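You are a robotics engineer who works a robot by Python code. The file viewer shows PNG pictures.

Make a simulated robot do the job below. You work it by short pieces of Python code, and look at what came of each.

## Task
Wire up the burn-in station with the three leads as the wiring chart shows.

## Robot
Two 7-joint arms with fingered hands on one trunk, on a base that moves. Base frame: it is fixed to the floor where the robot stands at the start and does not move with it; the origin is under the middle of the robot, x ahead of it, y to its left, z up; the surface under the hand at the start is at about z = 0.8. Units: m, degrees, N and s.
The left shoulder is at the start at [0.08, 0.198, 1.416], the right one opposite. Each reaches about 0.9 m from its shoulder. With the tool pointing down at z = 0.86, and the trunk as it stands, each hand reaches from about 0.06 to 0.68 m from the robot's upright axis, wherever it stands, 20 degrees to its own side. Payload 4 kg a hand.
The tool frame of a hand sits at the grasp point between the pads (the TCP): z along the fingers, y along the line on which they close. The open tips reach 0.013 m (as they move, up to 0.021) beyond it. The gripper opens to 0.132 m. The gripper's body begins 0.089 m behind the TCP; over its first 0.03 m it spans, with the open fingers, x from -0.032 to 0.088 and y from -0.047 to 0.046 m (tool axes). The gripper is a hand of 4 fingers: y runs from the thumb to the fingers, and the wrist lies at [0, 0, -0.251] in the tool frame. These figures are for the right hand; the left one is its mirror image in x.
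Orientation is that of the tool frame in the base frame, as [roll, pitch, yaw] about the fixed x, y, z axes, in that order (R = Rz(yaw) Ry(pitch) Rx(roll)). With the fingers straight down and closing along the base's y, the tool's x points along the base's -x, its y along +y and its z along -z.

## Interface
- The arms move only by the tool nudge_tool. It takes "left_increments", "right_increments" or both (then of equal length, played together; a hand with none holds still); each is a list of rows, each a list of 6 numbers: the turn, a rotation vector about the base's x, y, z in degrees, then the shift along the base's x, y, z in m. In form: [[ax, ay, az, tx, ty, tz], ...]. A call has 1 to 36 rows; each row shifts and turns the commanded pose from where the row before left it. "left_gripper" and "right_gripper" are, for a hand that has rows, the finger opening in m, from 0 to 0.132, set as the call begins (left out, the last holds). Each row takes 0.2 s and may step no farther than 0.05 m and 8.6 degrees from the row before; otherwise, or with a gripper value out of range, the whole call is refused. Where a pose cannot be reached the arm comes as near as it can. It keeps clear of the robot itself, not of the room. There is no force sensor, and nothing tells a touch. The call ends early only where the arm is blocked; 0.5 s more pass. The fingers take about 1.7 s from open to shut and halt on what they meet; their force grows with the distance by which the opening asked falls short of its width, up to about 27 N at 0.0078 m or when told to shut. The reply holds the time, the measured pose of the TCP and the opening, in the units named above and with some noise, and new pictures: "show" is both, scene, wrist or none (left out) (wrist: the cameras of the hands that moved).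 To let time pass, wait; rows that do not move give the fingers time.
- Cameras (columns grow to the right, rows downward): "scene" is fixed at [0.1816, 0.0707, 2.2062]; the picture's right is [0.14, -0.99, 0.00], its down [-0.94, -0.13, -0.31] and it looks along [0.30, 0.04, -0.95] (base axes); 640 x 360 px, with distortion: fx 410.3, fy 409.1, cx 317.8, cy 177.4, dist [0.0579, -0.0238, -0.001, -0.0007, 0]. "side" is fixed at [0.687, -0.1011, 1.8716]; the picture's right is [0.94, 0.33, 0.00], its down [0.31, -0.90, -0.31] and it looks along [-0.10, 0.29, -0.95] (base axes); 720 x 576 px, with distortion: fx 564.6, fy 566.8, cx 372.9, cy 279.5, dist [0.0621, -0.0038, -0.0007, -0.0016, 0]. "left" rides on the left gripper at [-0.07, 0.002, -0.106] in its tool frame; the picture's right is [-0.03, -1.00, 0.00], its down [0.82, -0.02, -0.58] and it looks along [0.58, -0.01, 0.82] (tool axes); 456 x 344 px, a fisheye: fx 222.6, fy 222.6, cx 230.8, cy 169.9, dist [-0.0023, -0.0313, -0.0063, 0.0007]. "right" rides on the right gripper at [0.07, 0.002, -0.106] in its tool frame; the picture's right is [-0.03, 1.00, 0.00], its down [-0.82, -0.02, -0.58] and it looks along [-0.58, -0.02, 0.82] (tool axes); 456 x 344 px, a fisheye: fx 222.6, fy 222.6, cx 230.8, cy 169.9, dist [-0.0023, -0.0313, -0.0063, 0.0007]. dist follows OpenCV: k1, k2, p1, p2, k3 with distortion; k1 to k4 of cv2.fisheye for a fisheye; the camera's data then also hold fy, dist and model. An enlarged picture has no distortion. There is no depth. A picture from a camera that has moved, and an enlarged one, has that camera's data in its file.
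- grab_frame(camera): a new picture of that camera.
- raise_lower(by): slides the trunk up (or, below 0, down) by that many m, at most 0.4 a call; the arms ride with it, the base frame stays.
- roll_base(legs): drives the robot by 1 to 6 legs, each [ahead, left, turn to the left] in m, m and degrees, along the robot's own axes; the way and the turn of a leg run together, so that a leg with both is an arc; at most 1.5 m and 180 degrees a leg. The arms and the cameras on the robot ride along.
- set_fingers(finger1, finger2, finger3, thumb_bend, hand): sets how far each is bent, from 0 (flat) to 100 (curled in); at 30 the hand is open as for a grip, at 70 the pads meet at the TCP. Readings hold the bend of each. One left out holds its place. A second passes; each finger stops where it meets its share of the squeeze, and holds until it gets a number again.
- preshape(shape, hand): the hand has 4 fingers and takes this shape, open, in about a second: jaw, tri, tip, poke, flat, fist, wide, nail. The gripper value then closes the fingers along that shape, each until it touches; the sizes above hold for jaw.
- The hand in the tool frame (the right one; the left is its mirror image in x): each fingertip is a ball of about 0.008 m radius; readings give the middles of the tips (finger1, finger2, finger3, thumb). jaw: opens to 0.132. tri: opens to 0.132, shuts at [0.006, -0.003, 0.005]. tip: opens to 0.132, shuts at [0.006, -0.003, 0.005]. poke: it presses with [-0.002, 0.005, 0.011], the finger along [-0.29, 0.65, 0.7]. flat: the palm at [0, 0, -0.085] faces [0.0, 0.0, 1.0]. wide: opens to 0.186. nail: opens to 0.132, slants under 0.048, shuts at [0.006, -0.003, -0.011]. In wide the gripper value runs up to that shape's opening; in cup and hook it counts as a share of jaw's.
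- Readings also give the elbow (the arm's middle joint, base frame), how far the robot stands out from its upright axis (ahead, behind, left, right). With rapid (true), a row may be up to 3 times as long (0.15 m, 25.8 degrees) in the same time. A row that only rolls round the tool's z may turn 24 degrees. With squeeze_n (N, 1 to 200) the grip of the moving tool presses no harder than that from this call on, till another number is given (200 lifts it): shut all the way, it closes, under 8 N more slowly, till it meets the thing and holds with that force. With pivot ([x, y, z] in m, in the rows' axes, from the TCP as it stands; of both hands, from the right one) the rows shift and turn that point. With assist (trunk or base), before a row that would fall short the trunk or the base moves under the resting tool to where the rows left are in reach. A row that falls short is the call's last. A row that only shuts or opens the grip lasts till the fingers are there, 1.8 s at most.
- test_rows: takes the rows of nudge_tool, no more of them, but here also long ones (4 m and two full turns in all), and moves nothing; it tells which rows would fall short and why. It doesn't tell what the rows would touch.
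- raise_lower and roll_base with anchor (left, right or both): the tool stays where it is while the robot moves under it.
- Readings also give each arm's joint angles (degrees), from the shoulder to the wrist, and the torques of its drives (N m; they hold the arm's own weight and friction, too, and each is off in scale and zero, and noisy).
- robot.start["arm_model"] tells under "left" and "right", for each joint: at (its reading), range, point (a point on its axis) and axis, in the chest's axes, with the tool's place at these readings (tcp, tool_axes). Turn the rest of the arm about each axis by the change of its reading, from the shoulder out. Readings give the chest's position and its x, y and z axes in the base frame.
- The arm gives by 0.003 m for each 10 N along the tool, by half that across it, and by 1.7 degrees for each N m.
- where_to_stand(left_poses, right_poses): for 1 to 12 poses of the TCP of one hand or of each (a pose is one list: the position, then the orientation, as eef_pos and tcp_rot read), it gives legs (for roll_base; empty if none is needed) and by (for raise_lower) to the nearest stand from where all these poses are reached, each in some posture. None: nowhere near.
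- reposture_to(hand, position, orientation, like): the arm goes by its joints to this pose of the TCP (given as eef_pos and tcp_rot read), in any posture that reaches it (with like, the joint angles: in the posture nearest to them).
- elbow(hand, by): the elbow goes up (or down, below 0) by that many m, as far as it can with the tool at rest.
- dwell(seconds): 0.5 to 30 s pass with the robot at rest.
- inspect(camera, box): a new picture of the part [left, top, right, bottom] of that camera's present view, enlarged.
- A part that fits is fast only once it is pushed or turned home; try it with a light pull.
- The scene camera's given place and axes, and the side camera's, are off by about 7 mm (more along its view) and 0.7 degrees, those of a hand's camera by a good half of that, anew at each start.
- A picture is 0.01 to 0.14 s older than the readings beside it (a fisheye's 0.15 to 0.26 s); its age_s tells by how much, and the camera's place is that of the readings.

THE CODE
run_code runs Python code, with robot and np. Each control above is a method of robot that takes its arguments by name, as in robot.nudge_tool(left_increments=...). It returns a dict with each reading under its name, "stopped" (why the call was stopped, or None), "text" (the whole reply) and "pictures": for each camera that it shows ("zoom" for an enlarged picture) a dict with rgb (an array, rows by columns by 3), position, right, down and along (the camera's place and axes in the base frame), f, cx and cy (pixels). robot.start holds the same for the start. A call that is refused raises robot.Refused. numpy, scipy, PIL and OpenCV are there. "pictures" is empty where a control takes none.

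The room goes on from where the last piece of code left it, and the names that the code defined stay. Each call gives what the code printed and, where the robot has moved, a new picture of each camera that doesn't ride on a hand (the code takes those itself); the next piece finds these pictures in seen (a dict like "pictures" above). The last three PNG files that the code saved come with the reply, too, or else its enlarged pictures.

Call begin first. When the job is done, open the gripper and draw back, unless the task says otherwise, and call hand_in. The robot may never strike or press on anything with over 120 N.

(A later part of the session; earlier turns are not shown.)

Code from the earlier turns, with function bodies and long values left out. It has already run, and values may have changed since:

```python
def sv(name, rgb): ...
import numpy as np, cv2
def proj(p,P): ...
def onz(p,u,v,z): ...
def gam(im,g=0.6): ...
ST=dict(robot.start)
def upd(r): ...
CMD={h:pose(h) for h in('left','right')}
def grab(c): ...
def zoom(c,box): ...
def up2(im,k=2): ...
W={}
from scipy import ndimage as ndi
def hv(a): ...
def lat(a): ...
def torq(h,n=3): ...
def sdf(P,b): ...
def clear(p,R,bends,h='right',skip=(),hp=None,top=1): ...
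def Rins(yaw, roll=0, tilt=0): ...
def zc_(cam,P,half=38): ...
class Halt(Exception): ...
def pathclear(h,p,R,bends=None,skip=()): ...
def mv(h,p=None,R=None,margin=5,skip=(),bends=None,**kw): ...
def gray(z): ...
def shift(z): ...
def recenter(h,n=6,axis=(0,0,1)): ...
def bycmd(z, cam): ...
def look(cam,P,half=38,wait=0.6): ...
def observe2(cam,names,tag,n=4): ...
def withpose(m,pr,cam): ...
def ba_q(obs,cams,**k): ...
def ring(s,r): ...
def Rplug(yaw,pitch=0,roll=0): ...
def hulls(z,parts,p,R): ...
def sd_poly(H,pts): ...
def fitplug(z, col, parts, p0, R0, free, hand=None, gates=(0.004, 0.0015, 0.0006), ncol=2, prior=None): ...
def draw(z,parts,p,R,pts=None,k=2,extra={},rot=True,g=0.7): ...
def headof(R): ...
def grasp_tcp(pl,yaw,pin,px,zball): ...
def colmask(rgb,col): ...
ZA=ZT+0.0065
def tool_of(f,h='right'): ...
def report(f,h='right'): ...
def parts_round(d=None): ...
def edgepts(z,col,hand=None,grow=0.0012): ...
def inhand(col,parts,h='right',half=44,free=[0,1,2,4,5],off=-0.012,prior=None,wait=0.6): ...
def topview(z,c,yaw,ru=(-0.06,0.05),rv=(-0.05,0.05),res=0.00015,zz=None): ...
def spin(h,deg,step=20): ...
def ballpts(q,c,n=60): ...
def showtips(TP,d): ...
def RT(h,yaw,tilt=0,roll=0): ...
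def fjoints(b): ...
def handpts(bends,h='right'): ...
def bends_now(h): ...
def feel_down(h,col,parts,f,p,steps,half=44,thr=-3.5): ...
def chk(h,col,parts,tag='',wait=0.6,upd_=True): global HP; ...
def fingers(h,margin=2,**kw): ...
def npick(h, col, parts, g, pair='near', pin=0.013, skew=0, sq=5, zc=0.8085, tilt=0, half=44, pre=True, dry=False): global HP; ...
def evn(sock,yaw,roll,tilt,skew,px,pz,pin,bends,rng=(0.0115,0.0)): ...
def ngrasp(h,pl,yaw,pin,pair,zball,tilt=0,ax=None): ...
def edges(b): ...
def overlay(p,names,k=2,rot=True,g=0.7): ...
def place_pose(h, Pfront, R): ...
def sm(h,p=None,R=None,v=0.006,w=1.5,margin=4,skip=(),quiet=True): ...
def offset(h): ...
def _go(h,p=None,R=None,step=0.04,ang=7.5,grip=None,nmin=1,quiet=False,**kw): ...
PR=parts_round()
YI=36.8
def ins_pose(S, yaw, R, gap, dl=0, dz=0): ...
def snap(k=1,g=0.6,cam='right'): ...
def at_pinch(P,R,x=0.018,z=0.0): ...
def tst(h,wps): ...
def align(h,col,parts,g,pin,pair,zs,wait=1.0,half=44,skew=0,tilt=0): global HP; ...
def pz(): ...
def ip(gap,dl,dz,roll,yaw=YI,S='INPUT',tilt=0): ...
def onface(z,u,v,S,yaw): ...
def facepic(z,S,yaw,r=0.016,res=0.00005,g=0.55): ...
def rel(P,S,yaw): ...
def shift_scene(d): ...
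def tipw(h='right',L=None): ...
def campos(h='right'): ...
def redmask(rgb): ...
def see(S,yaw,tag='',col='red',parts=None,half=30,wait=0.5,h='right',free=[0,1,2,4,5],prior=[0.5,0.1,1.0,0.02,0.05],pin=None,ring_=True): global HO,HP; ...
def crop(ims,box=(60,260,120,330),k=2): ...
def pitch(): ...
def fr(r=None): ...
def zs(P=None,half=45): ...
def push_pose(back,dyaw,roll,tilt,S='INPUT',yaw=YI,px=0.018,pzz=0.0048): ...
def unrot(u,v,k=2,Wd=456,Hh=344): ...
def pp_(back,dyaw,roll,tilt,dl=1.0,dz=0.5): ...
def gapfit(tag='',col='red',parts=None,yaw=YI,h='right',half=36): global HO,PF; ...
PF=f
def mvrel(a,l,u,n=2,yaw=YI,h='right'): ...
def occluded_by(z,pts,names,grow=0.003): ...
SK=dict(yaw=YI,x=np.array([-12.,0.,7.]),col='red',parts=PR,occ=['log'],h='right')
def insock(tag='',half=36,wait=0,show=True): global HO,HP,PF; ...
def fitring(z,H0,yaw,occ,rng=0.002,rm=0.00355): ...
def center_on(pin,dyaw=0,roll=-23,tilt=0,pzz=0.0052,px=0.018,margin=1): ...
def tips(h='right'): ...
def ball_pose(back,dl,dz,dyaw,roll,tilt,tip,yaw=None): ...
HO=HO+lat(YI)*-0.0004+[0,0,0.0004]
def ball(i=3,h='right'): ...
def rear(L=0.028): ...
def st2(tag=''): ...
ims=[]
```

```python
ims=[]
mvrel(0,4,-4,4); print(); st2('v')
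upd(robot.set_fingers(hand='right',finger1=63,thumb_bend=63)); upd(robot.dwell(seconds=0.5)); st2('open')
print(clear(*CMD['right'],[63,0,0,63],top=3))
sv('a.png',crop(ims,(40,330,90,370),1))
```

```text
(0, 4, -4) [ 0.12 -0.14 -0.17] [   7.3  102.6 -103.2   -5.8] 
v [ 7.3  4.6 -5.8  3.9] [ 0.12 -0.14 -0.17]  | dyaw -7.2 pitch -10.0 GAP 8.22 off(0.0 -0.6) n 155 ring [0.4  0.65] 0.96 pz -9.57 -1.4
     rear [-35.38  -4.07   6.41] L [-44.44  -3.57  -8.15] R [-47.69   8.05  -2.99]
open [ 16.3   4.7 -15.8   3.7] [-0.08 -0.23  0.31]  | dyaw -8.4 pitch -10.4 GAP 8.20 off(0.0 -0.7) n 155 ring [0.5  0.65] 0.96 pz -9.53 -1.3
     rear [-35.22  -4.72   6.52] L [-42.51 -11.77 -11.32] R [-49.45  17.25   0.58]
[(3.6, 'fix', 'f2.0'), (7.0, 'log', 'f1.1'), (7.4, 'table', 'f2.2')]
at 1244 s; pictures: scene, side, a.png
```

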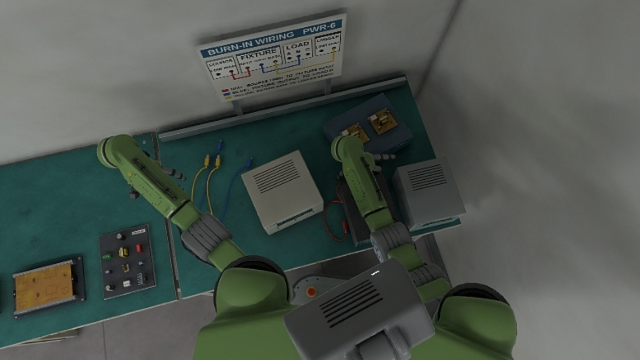

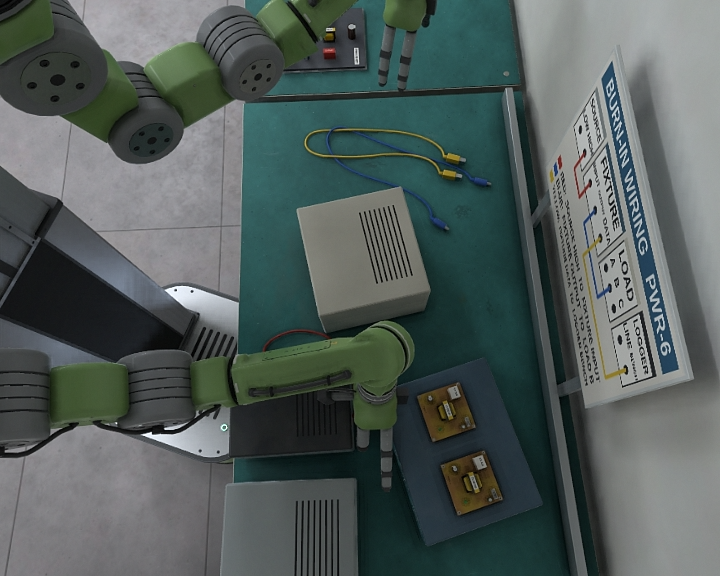

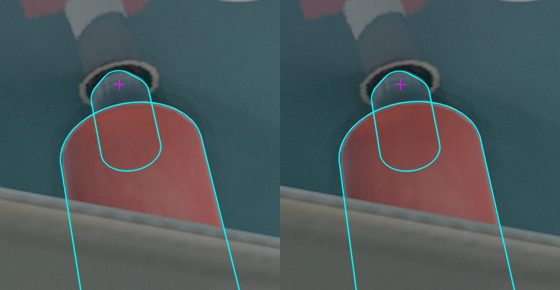

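```python
ims=[]
upd(robot.set_fingers(hand='right',finger1=60,thumb_bend=60)); print(tips())
center_on(19,dyaw=-8,roll=-23,tilt=-2,pzz=0.0048); st2()
center_on(19,dyaw=-6,roll=-23,tilt=-2,pzz=0.0048); st2()
sv('a.png',np.hstack(ims[1::2]))
```

```text
[ 22.4   5.9 -19.7   3.1]
centred | dyaw -32.5 pitch -49.6 GAP 80.37 off(-0.0 -0.0) n 31 ring [-0.25  0.75] 0.79 pz -26.57 -37.0
   in tool y -2.850808675984538 [-0.31  0.23  0.58]
 [ 23.6   5.6 -19.    3.5] [-0.31  0.23  0.58]  | dyaw -33.3 pitch -50.0 GAP 90.32 off(0.0 0.0) n 33 ring [-0.25  0.75] 0.67 pz -27.29 -46.4
     rear [-63.59 -41.95  91.4 ] L [-22.92 -24.54  -5.08] R [-28.38  13.46  13.5 ]
Traceback (most recent call last):
  File "code176", line 4, in <module>
    center_on(19,dyaw=-6,roll=-23,tilt=-2,pzz=0.0048); st2()
    ~~~~~~~~~^^^^^^^^^^^^^^^^^^^^^^^^^^^^^^^^^^^^^^^^
  File "code166", line 6, in center_on
    sm(SK['h'],G-R@[px,0,pzz],R,v=0.0015,w=1,margin=margin); upd(robot.dwell(seconds=0.5)); insock('centred'); print('   in tool y',(HP[0]-HP[1][:,0]*pin*0.001)[1]*1000,fr())
    ~~^^^^^^^^^^^^^^^^^^^^^^^^^^^^^^^^^^^^^^^^^^^^^^^^^^^^^
  File "code79", line 5, in sm
    if c[0]<margin: raise Halt('clearance %s'%(c,))
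                    ^^^^^^^^^^^^^^^^^^^^^^^^^^^^^^^
Halt: clearance (-11.1, 'log', 'f1.2')
at 1251 s; pictures: scene, side, 1971_zoom.png, 1972_zoom.png
```

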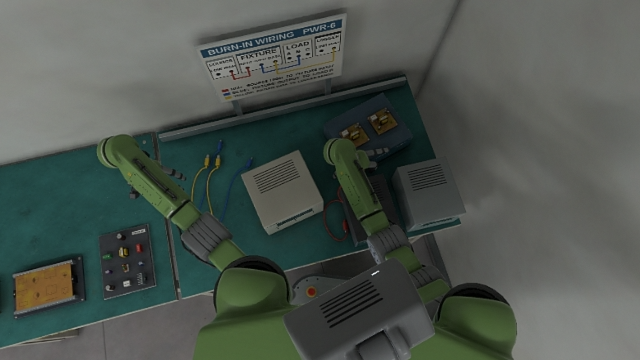

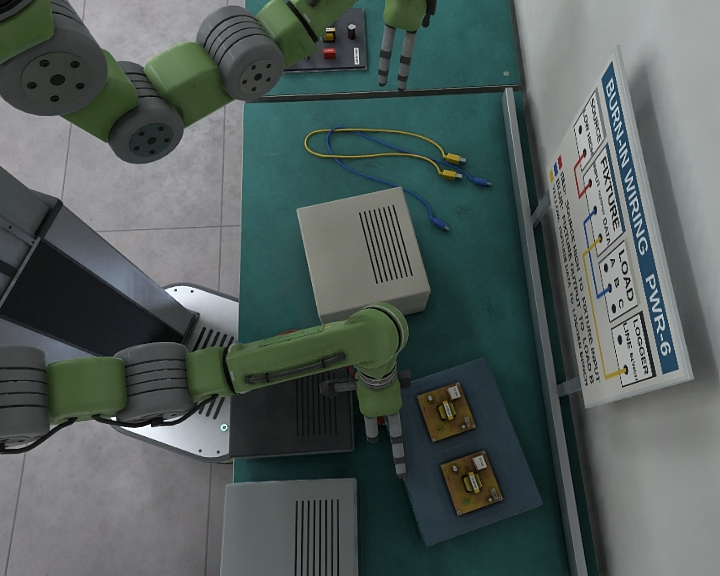

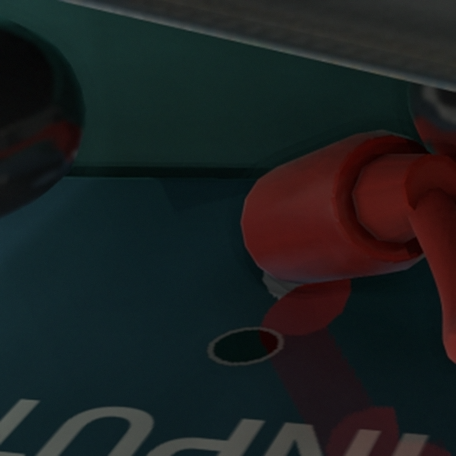

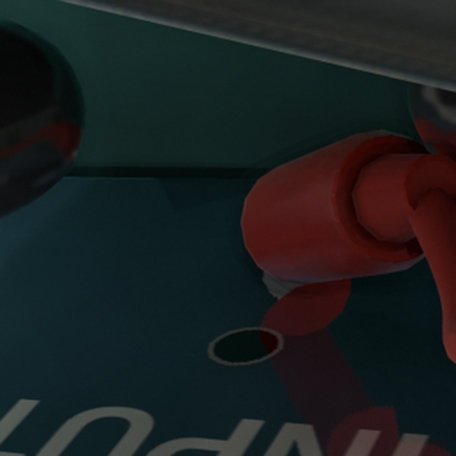

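```python
sv('b.png',snap(2,0.5))
s=zoom('side',[290,330,430,470]); sv('a.png',gam(s['rgb'],0.55))
```

```text
at 1251 s; pictures: b.png, a.png
```

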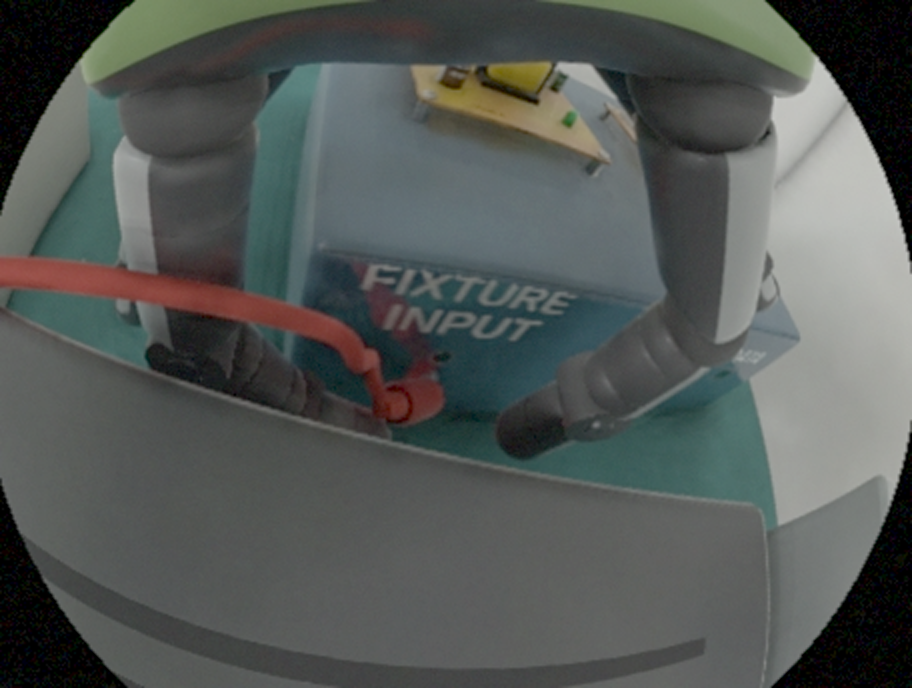

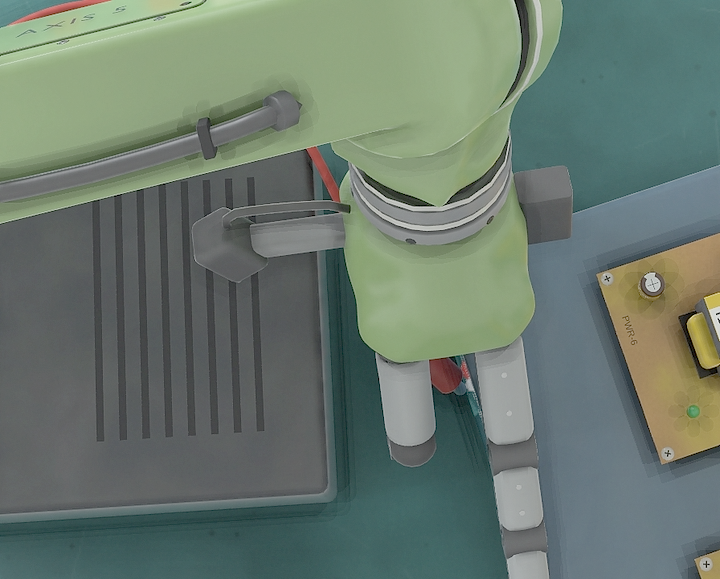

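```python
z=look('right',HO-hv(YI)*0.018+lat(YI)*-0.008+[0,0,-0.004],40,0)
best=[]
for yw_ in [-15,-35]:
    for pt in [-25,-45]:
        for dz in [-0.004,-0.012]:
            try:
                f=fitplug(z,'red',PR,HO-hv(YI)*0.007+lat(YI)*-0.004+[0,0,dz],Rplug(YI+yw_,pt),[0,1,2,4,5],hand='right',gates=(0.005,0.002,0.0008,0.0004),ncol=1)
                best.append((f['n'],f)); print(f['n'],round(f['rms'],2),rel(f['p'],HO,YI),np.round(headof(f['R']),1))
            except Exception as e: print(e)
f=max(best,key=lambda t:t[0])[1]; report(f); print('tip',rel(f['p']+f['R'][:,0]*0.009,HO,YI))
sv('a.png',draw(z,PR,f['p'],f['R'],f['pts'],g=0.5))
```

```text
74 0.22 [ -5.99 -11.03  -0.09] [63.6 17.4]
96 0.22 [-8.06 -9.6   1.81] [47.9 24.4]
106 0.2 [ 26.39  12.67 -44.24] [ 25.5 -14.8]
75 0.22 [ -9.31 -13.72   5.65] [63.3 17.6]
247 0.13 [ -4.47   0.43 -17.43] [-20.5 -38.8]
247 0.14 [ -4.48   0.41 -17.4 ] [-20.5 -38.8]
124 0.16 [  5.34   3.9  -16.42] [  3.5 -33.4]
247 0.14 [ -4.51   0.39 -17.35] [-20.5 -38.8]
  in tool: front mm [-5.02  8.03 24.85] axis [-0.536 -0.299  0.789] pitch(up+) -52.1 n 247 rms 0.13
tip [ -0.69   6.33 -23.07]
at 1251 s; pictures: a.png
```

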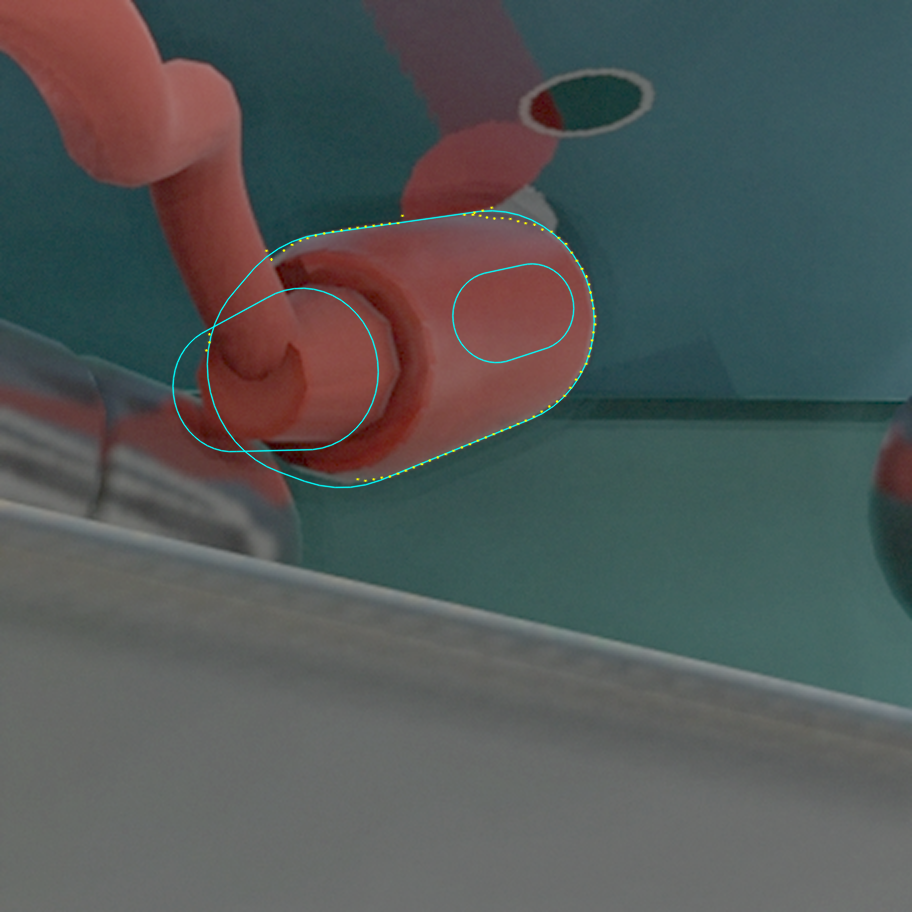

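```python
p,R=CMD['right']
sm('right',p+[0,0,0.07]+hv(YI)*0.002,R,v=0.004,margin=1); s1=snap()
sm('right',[0.62,0.03,1.04],RT('right',30),v=0.012,w=4)
upd(robot.preshape(shape='jaw',hand='right')); print(ST['right_bend'],ST['right_fingertips'])
recenter('right',6)
sv('b.png',up2(np.hstack([s1,snap()]),1.7))
s=zoom('side',[230,290,430,490]); sv('a.png',gam(s['rgb'],0.55))
```

```text
[31.0, 29.0, 30.0, 30.0] [[0.0179, 0.0726, 0.0059], [-0.0179, 0.0753, 0.0046], [-0.0187, -0.0752, 0.0048], [0.0183, -0.0722, 0.0059]]
recenter [ 1.5 -1.7  2.4] [-0.17 -0.11 -0.25] sd [0.6 0.9 0.7]
at 1265 s; pictures: scene, side, b.png, a.png
```

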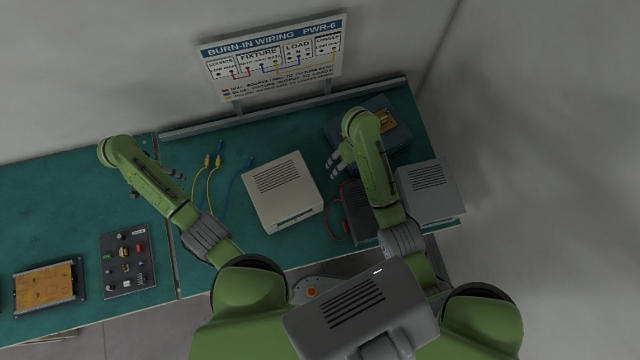

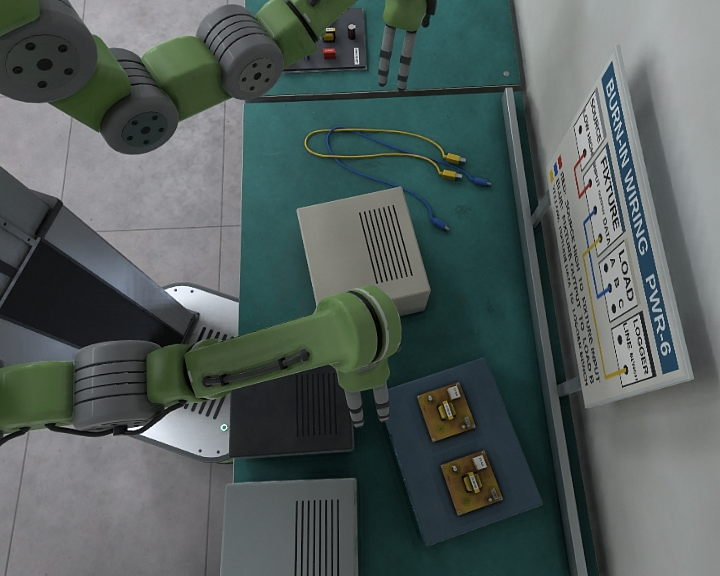

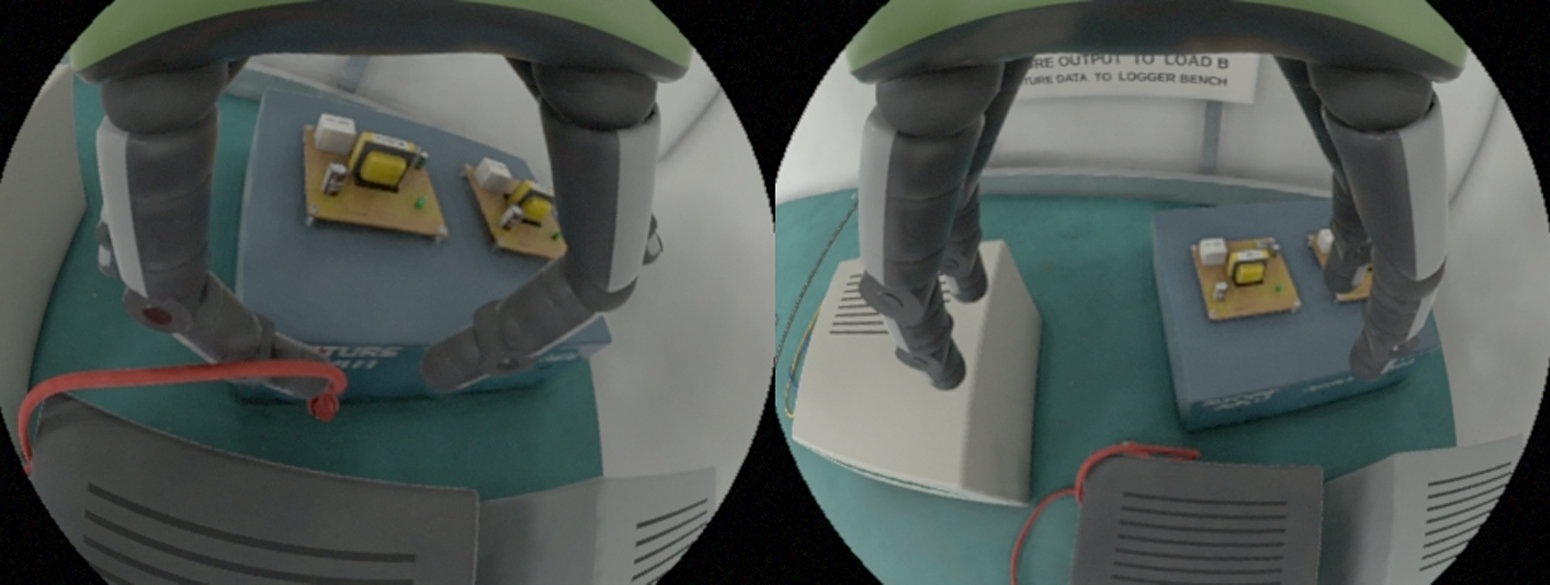

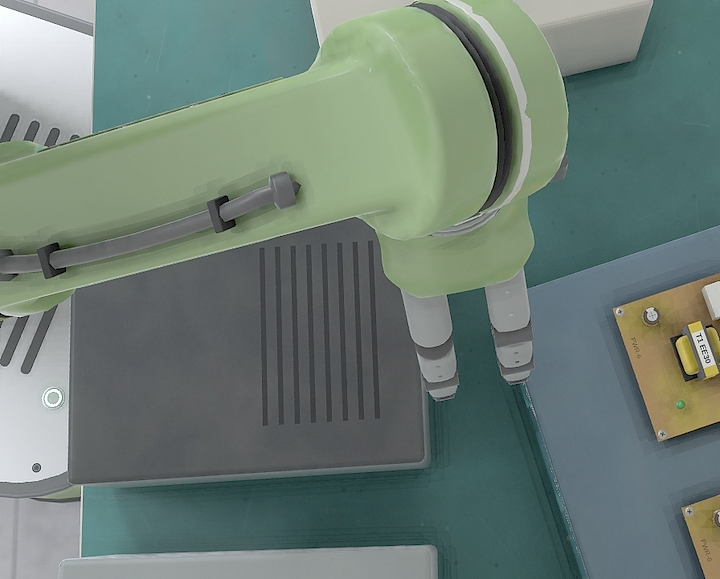

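```python
e=np.array([0.0015,-0.0017,0.0024]); HO=HO+e
d=HO-W['INPUT']; shift_scene(np.array([d[0],d[1],0])); W['INPUT']=HO.copy(); print(W['INPUT'],W['OUTPUT'],W['HIGH'])
mv('right',[0.58,0.07,1.03],RT('right',-55),quiet=True,ang=8); upd(robot.dwell(seconds=0.6)); A=bycmd(grab('right'),'right'); zA=look('right',[0.58,0.04,0.86],110,0)
mv('right',[0.57,0.06,1.03],RT('right',190),quiet=True,ang=8) if False else None
sv('a.png',up2(gam(zA['rgb'],0.55),2)[::-1,::-1]); sv('b.png',overlay(A,['log','fix']))
```

```text
[ 0.6741 -0.0132  0.8466] [ 0.7214 -0.0766  0.8455] [ 0.514  -0.305   0.8455]
at 1268 s; pictures: scene, side, a.png, b.png
```

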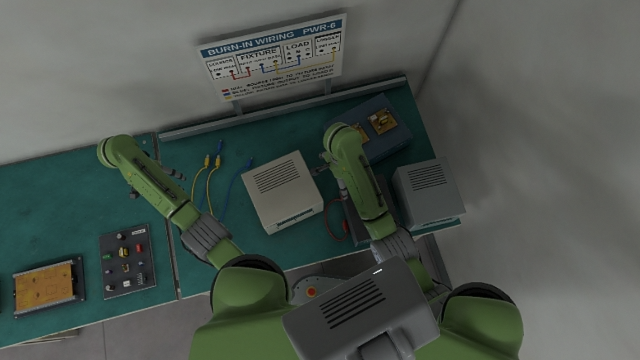

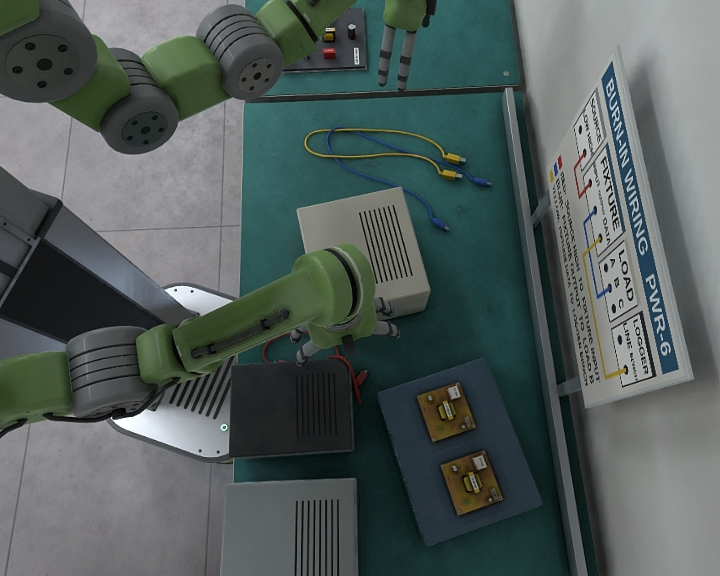

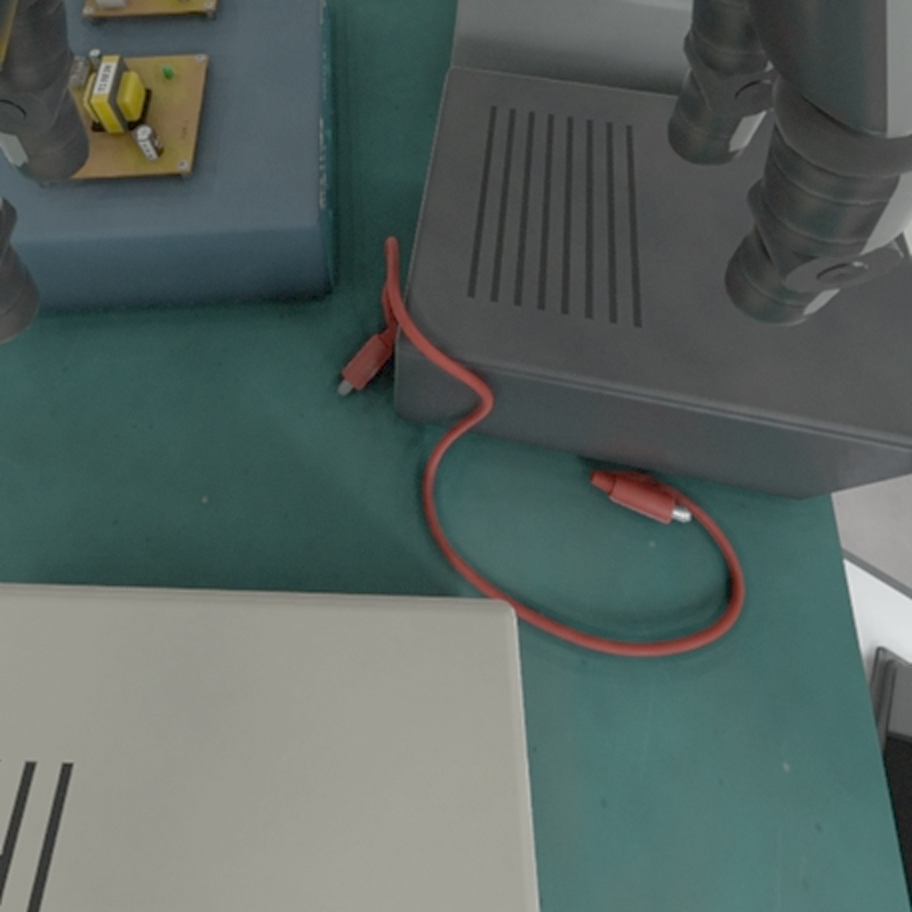

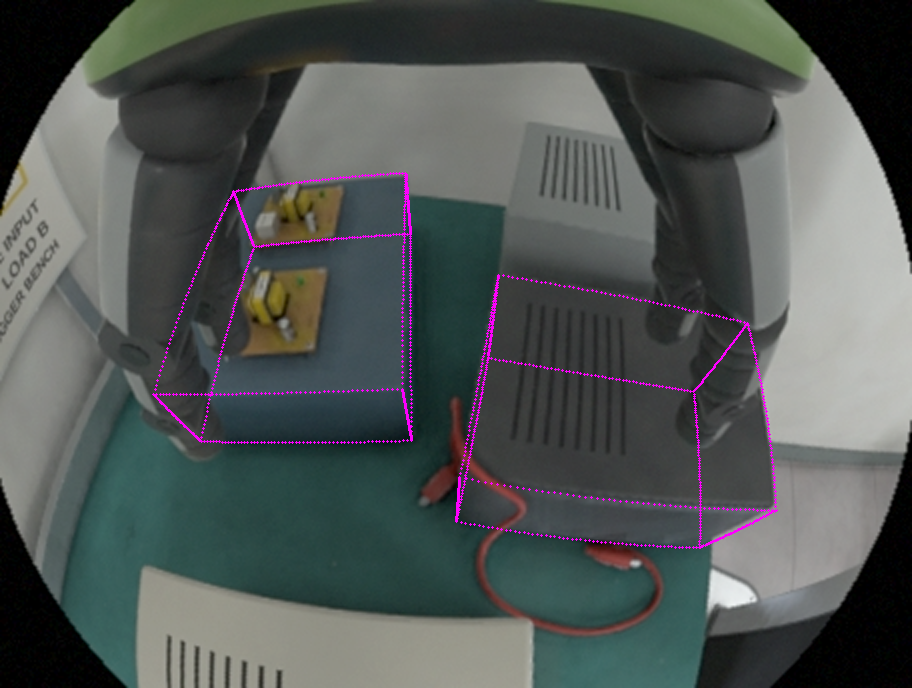

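```python
mv('right',[0.545,0.10,1.02],RT('right',25),quiet=True,ang=8); zB=look('right',[0.58,0.04,0.86],110,0.6)
sv('a.png',up2(gam(zB['rgb'],0.55),2)[::-1,::-1])
from scipy.spatial import cKDTree
def skel(z,col='red'):
    m=(colmask(z['rgb'],col)>1).astype(np.uint8); return ndi.distance_transform_edt(m==0)-ndi.distance_transform_edt(m)
def along_ray(zA,u,v,zB,col='red',zr=(0.80,0.95)):
    D=skel(zB,col); zs_=np.arange(zr[0],zr[1],0.0003); P=np.array([onz(zA,u,v,t) for t in zs_]); uv=proj(zB,P)
    d=ndi.map_coordinates(D,[uv[:,1],uv[:,0]],order=1,cval=50); loc=[i for i in range(1,len(d)-1) if d[i]<0 and d[i]<=d[max(0,i-10):i+10].min()]
    return [np.round(P[i],4) for i in loc]
for u,v in [(392,245),(397,300),(420,342),(455,372),(486,398),(465,425),(435,465),(440,535)]:
    print((u,v),along_ray(zA,*unrot(u,v,2,456,456),zB))
```

```text
(392, 245) [array([0.612 , 0.0134, 0.8876])]
(397, 300) [array([0.5902, 0.0441, 0.914 ])]
(420, 342) [array([0.5744, 0.0529, 0.9131])]
(455, 372) [array([0.5594, 0.0499, 0.896 ]), array([0.5567, 0.0627, 0.9362])]
(486, 398) [array([0.545 , 0.0468, 0.8795])]
(465, 425) [array([0.5475, 0.0528, 0.8495]), array([0.5475, 0.0539, 0.854 ])]
(435, 465) [array([0.5509, 0.0695, 0.8258])]
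(440, 535) [array([0.5347, 0.0909, 0.8144])]
at 1271 s; pictures: scene, side, a.png
```

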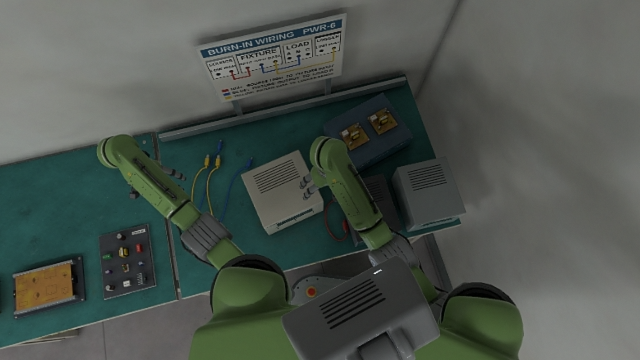

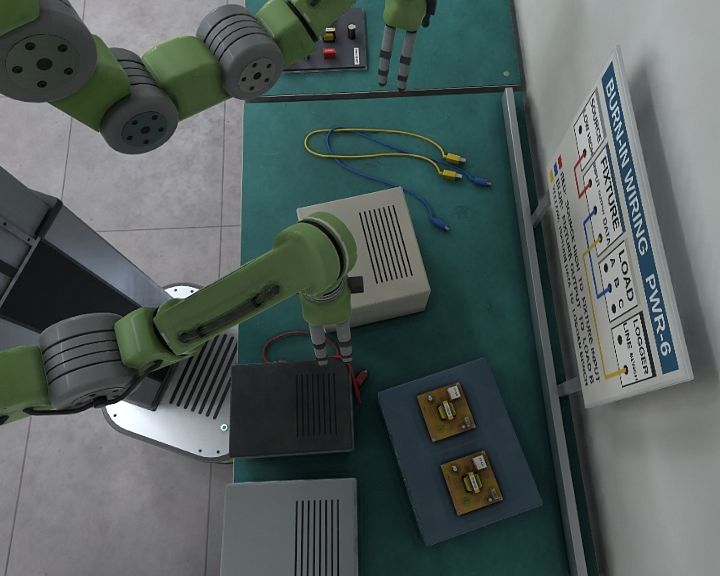

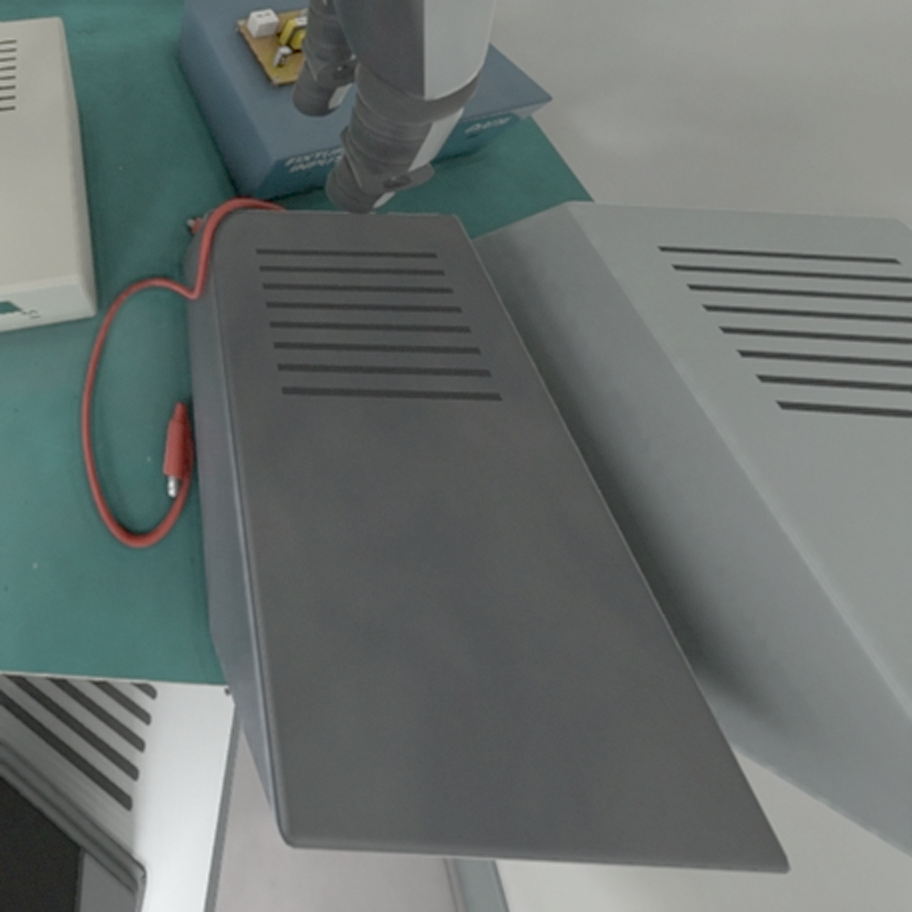

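```python
def fit2(z,col,parts,uv_tip,uv_rear,k=2,zz=None,rot=True,L=0.009,h='right'):
    zz=ZA if zz is None else zz
    a=onz(z,*unrot(*uv_tip,k,456,456),zz); b=onz(z,*unrot(*uv_rear,k,456,456),zz); yw=np.degrees(np.arctan2(*(a-b)[[1,0]]))
    g=fitplug(z,col,parts,a-hv(yw)*L,Rplug(yw),[0,1,5],hand=h,gates=(0.004,0.002,0.001)); print(np.round(g['p'],4),round(headof(g['R'])[0],1),g['n'],round(g['rms'],2)); return g
g1=fit2(zA,'red',PR,(342,393),(390,335)); g2=fit2(zA,'red',PR,(690,517),(598,480))
h62=handpts([62]*4)
for nm,g in (('1',g1),('2',g2)):
    res=[]; yw=headof(g['R'])[0]
    for pair in ('near','far'):
        for flip in (0,180):
            for sk in (-15,0,15):
                for tilt in (-25,-12,0,12,25):
                    if (pair=='near' and tilt<0) or (pair=='far' and tilt>0): continue
                    for pin in (0.008,0.014,0.022):
                        p,R=ngrasp('right',g['p'],yw+flip+sk,pin,pair,0.8088,tilt,ax=hv(yw)); res.append((clear(p,R,None,hp=h62,skip=('table',)),pair,flip,sk,tilt,pin))
    print(nm); [print('  ',r) for r in sorted(res,reverse=True)[:6]]
res=[]
for yw in range(-90,270,15):
    for pair in ('near','far'):
        for tilt in (-20,0,20):
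            R=RT('right',yw,tilt); p=np.array([0.551,0.0695,0.826])-R@[0.018 if pair=='near' else -0.018,0,0.005]; res.append((clear(p,R,None,hp=h62),yw,pair,tilt))
[print(r) for r in sorted(res,reverse=True)[:8]]
```

```text
[0.6091 0.056  0.8068] 84.3 43 0.43
[0.45   0.0215 0.8068] -169.2 49 0.41
1
   ((-10.4, 'log', 'f3.0'), 'far', 180, -15, 0, 0.008)
   ((-10.4, 'log', 'f1.0'), 'near', 0, -15, 0, 0.008)
   ((-14.4, 'log', 'f3.0'), 'far', 180, -15, 0, 0.014)
   ((-14.4, 'log', 'f1.0'), 'near', 0, -15, 0, 0.014)
   ((-16.1, 'log', 'f3.0'), 'far', 180, 0, 0, 0.008)
   ((-16.1, 'log', 'f1.0'), 'near', 0, 0, 0, 0.008)
2
   ((-37.2, 'log', 'f3.0'), 'far', 180, -15, 0, 0.008)
   ((-37.2, 'log', 'f1.0'), 'near', 0, -15, 0, 0.008)
   ((-38.4, 'log', 'f3.0'), 'far', 180, -15, 0, 0.014)
   ((-38.4, 'log', 'f1.0'), 'near', 0, -15, 0, 0.014)
   ((-40.0, 'log', 'f3.0'), 'far', 180, -15, 0, 0.022)
   ((-40.0, 'log', 'f1.0'), 'near', 0, -15, 0, 0.022)
((-2.2, 'load', 'palm'), 120, 'near', 0)
((-4.0, 'load', 'cam'), -60, 'far', 0)
((-5.3, 'load', 'palm'), 105, 'near', 0)
((-5.3, 'load', 'palm'), -75, 'far', 0)
((-9.8, 'load', 'palm'), 135, 'near', 0)
((-9.8, 'load', 'palm'), -45, 'far', 0)
((-12.1, 'log', 'f4.0'), 90, 'near', 20)
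((-12.1, 'log', 'f2.0'), -90, 'far', -20)
at 1271 s; pictures: none, as the robot has not moved
```

```python
mv('right',[0.56,0.08,1.06],RT('right',25),quiet=True,ang=8); ss=[]
for sh in ['tri','tip','poke']:
    upd(robot.preshape(shape=sh,hand='right')); a=np.round(np.array(ST['right_fingertips'])*1000).tolist(); s1=snap()
    if sh!='poke':
        upd(robot.nudge_tool(right_increments=[[0]*6],right_gripper=0.0,squeeze_n=10)); upd(robot.dwell(seconds=0.5)); s1=snap()
    print(sh,a,np.round(np.array(ST['right_fingertips'])*1000).tolist(),ST['right_bend']); ss.append(s1)
sv('a.png',up2(np.hstack(ss),1.3))
```

```text
tri [[17.0, 74.0, 6.0], [-18.0, 74.0, 5.0], [-19.0, -75.0, 5.0], [19.0, -74.0, 5.0]] [[18.0, 5.0, 5.0], [-18.0, 5.0, 6.0], [-18.0, -5.0, 6.0], [19.0, -7.0, 6.0]] [72.0, 71.0, 71.0, 70.0]
tip [[18.0, 69.0, 7.0], [-18.0, 69.0, 8.0], [-18.0, -70.0, 6.0], [19.0, -69.0, 7.0]] [[18.0, 4.0, 6.0], [-18.0, 5.0, 5.0], [-18.0, -5.0, 6.0], [19.0, -6.0, 5.0]] [72.0, 71.0, 71.0, 70.0]
poke [[18.0, 10.0, -32.0], [-18.0, 8.0, -30.0], [-18.0, -10.0, -30.0], [2.0, 4.0, 6.0]] [[18.0, 10.0, -32.0], [-18.0, 8.0, -30.0], [-18.0, -10.0, -30.0], [2.0, 4.0, 6.0]] [81.0, 81.0, 80.0, 30.0]
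at 1288 s; pictures: scene, side, a.png
```

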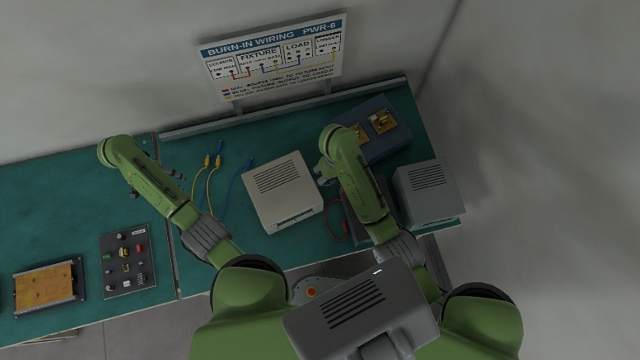

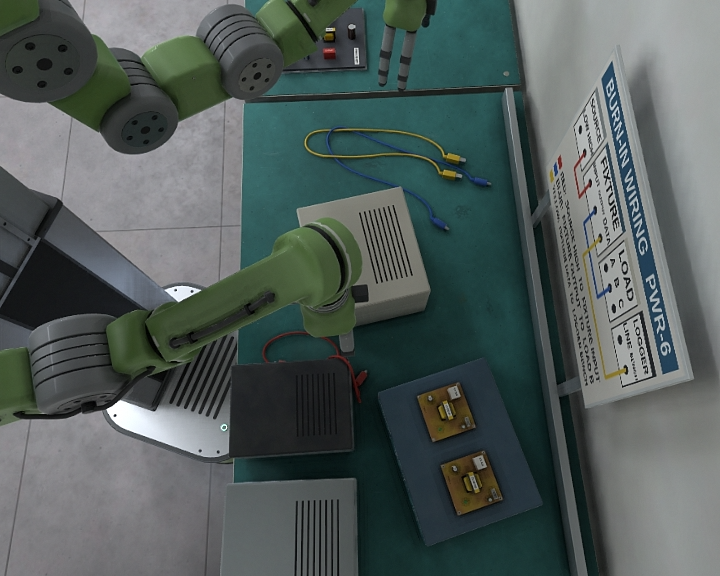

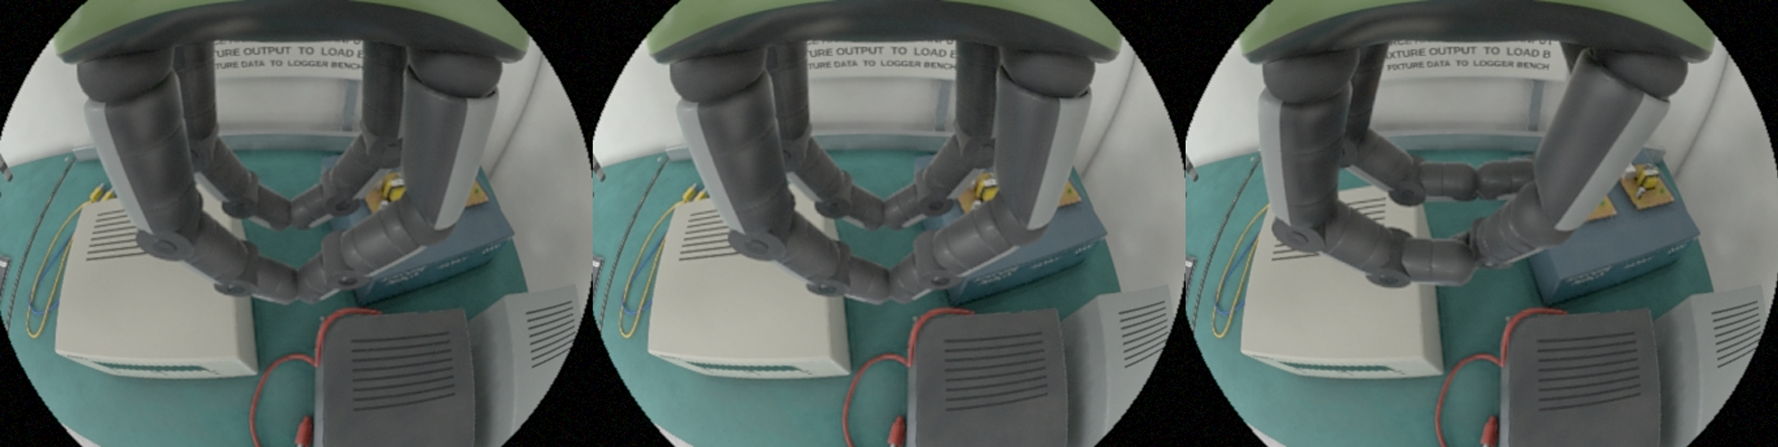

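```python
def T(h='right'): return np.round(np.array(ST[h+'_fingertips'])*1000,1).tolist()
ss=[]
for kw in [dict(finger2=62,finger3=62),dict(finger2=62,finger3=62),dict(finger2=50,finger3=50),dict(thumb_bend=20),dict(thumb_bend=40),dict(thumb_bend=30),dict(finger2=69,finger3=69)]:
    upd(robot.set_fingers(hand='right',**kw)); print(kw,T(),ST['right_bend'],ST['right_shape']); ss.append(snap())
sv('a.png',up2(np.vstack([np.hstack(ss[:3]),np.hstack([ss[3],ss[4],ss[6]])]),1.2))
```

```text
{'finger2': 62, 'finger3': 62} [[17.3, 11.1, -33.0], [-18.6, 7.6, -24.1], [-18.0, -6.3, -23.3], [0.3, 0.4, 6.0]] [81.0, 79.0, 79.0, 31.0] fingers
{'finger2': 62, 'finger3': 62} [[17.3, 11.1, -33.0], [-18.0, 5.3, -13.6], [-17.6, -7.0, -12.6], [0.3, 0.4, 6.0]] [81.0, 76.0, 76.0, 31.0] fingers
{'finger2': 50, 'finger3': 50} [[17.3, 11.1, -33.0], [-18.1, 23.0, -3.8], [-17.5, -23.6, -2.5], [0.3, 0.4, 6.0]] [81.0, 63.0, 63.0, 31.0] fingers
{'thumb_bend': 20} [[17.3, 11.1, -33.0], [-18.9, 32.8, 0.0], [-17.9, -33.4, 0.8], [17.6, -41.5, 14.5]] [81.0, 57.0, 56.0, 30.0] fingers
{'thumb_bend': 40} [[17.3, 11.1, -33.0], [-17.8, 38.5, 4.2], [-18.5, -40.2, 5.0], [17.6, -65.2, 8.6]] [81.0, 52.0, 50.0, 31.0] fingers
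{'thumb_bend': 30} [[17.3, 11.1, -33.0], [-17.3, 40.9, 4.9], [-17.5, -41.6, 5.1], [17.7, -74.5, 4.9]] [81.0, 50.0, 50.0, 31.0] fingers
{'finger2': 69, 'finger3': 69} [[17.3, 11.1, -33.0], [-17.8, 29.5, 7.4], [-18.2, -30.5, 7.2], [17.7, -74.5, 4.9]] [81.0, 56.0, 56.0, 30.0] fingers
at 1296 s; pictures: scene, side, a.png
```

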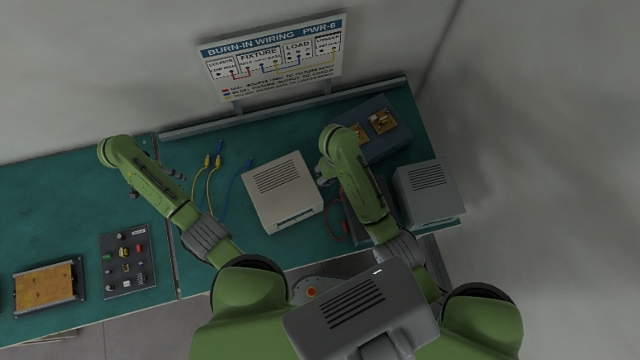

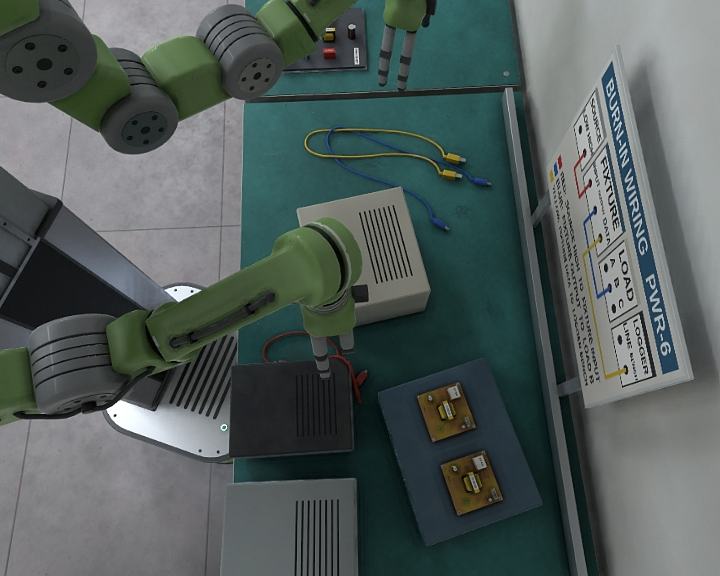

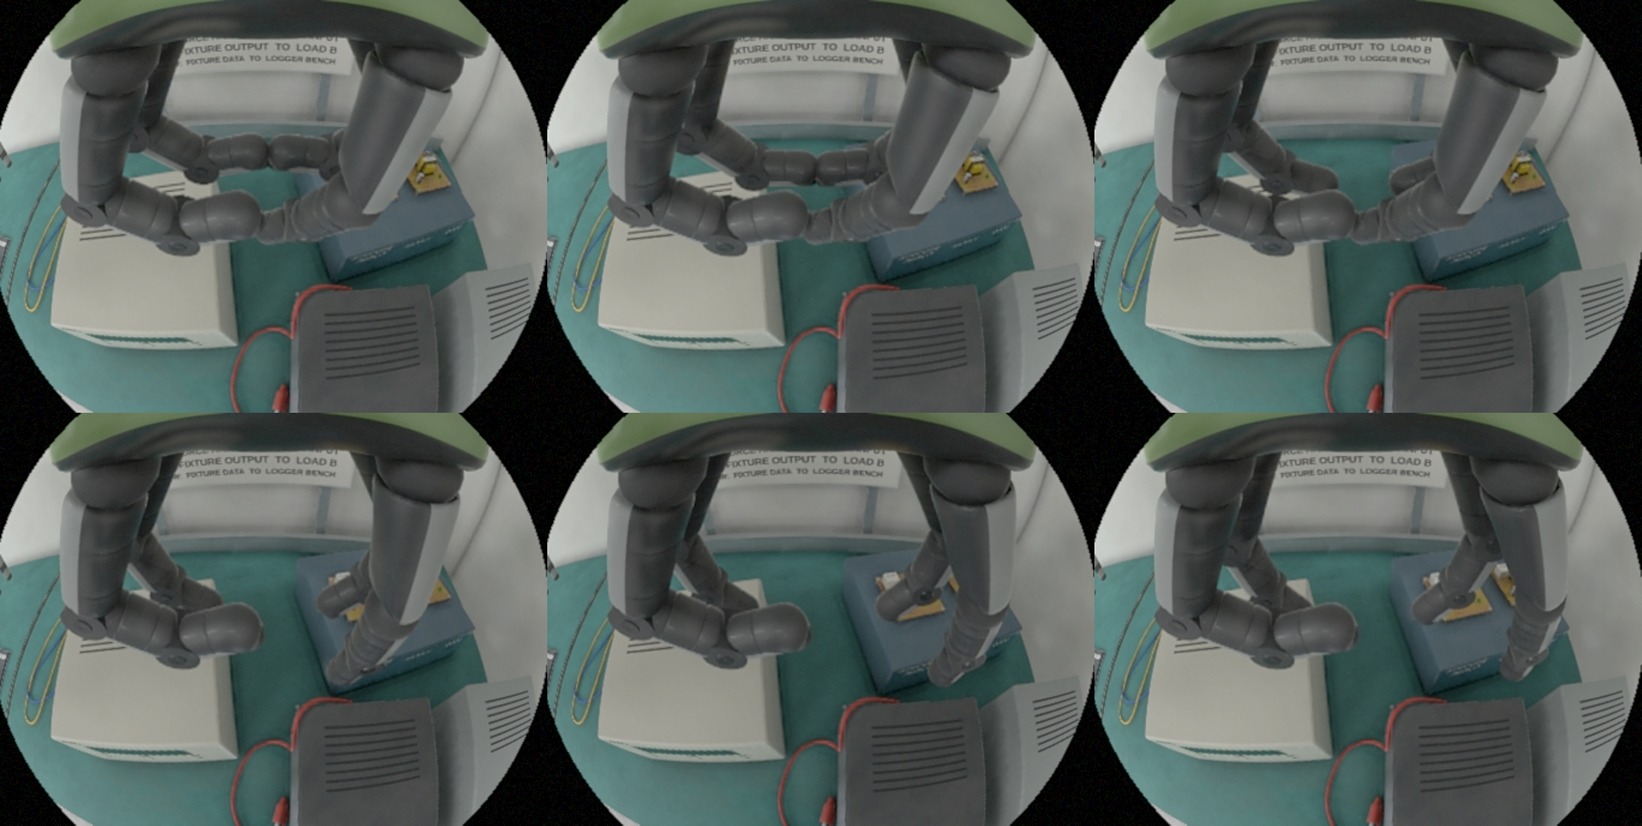

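```python
a=robot.grab_frame(camera='side'); b=robot.grab_frame(camera='scene'); c=robot.grab_frame(camera='right')
from PIL import Image
Image.fromarray(a['pictures']['side']['rgb']).resize((1440,1152),Image.LANCZOS).save('a.png')
Image.fromarray(b['pictures']['scene']['rgb']).resize((1280,720),Image.LANCZOS).save('b.png')
Image.fromarray(c['pictures']['right']['rgb']).resize((912,688),Image.LANCZOS).save('c.png')
print(a['text'])
```

```text
taken
at 1296 s; pictures: a.png, b.png, c.png
```

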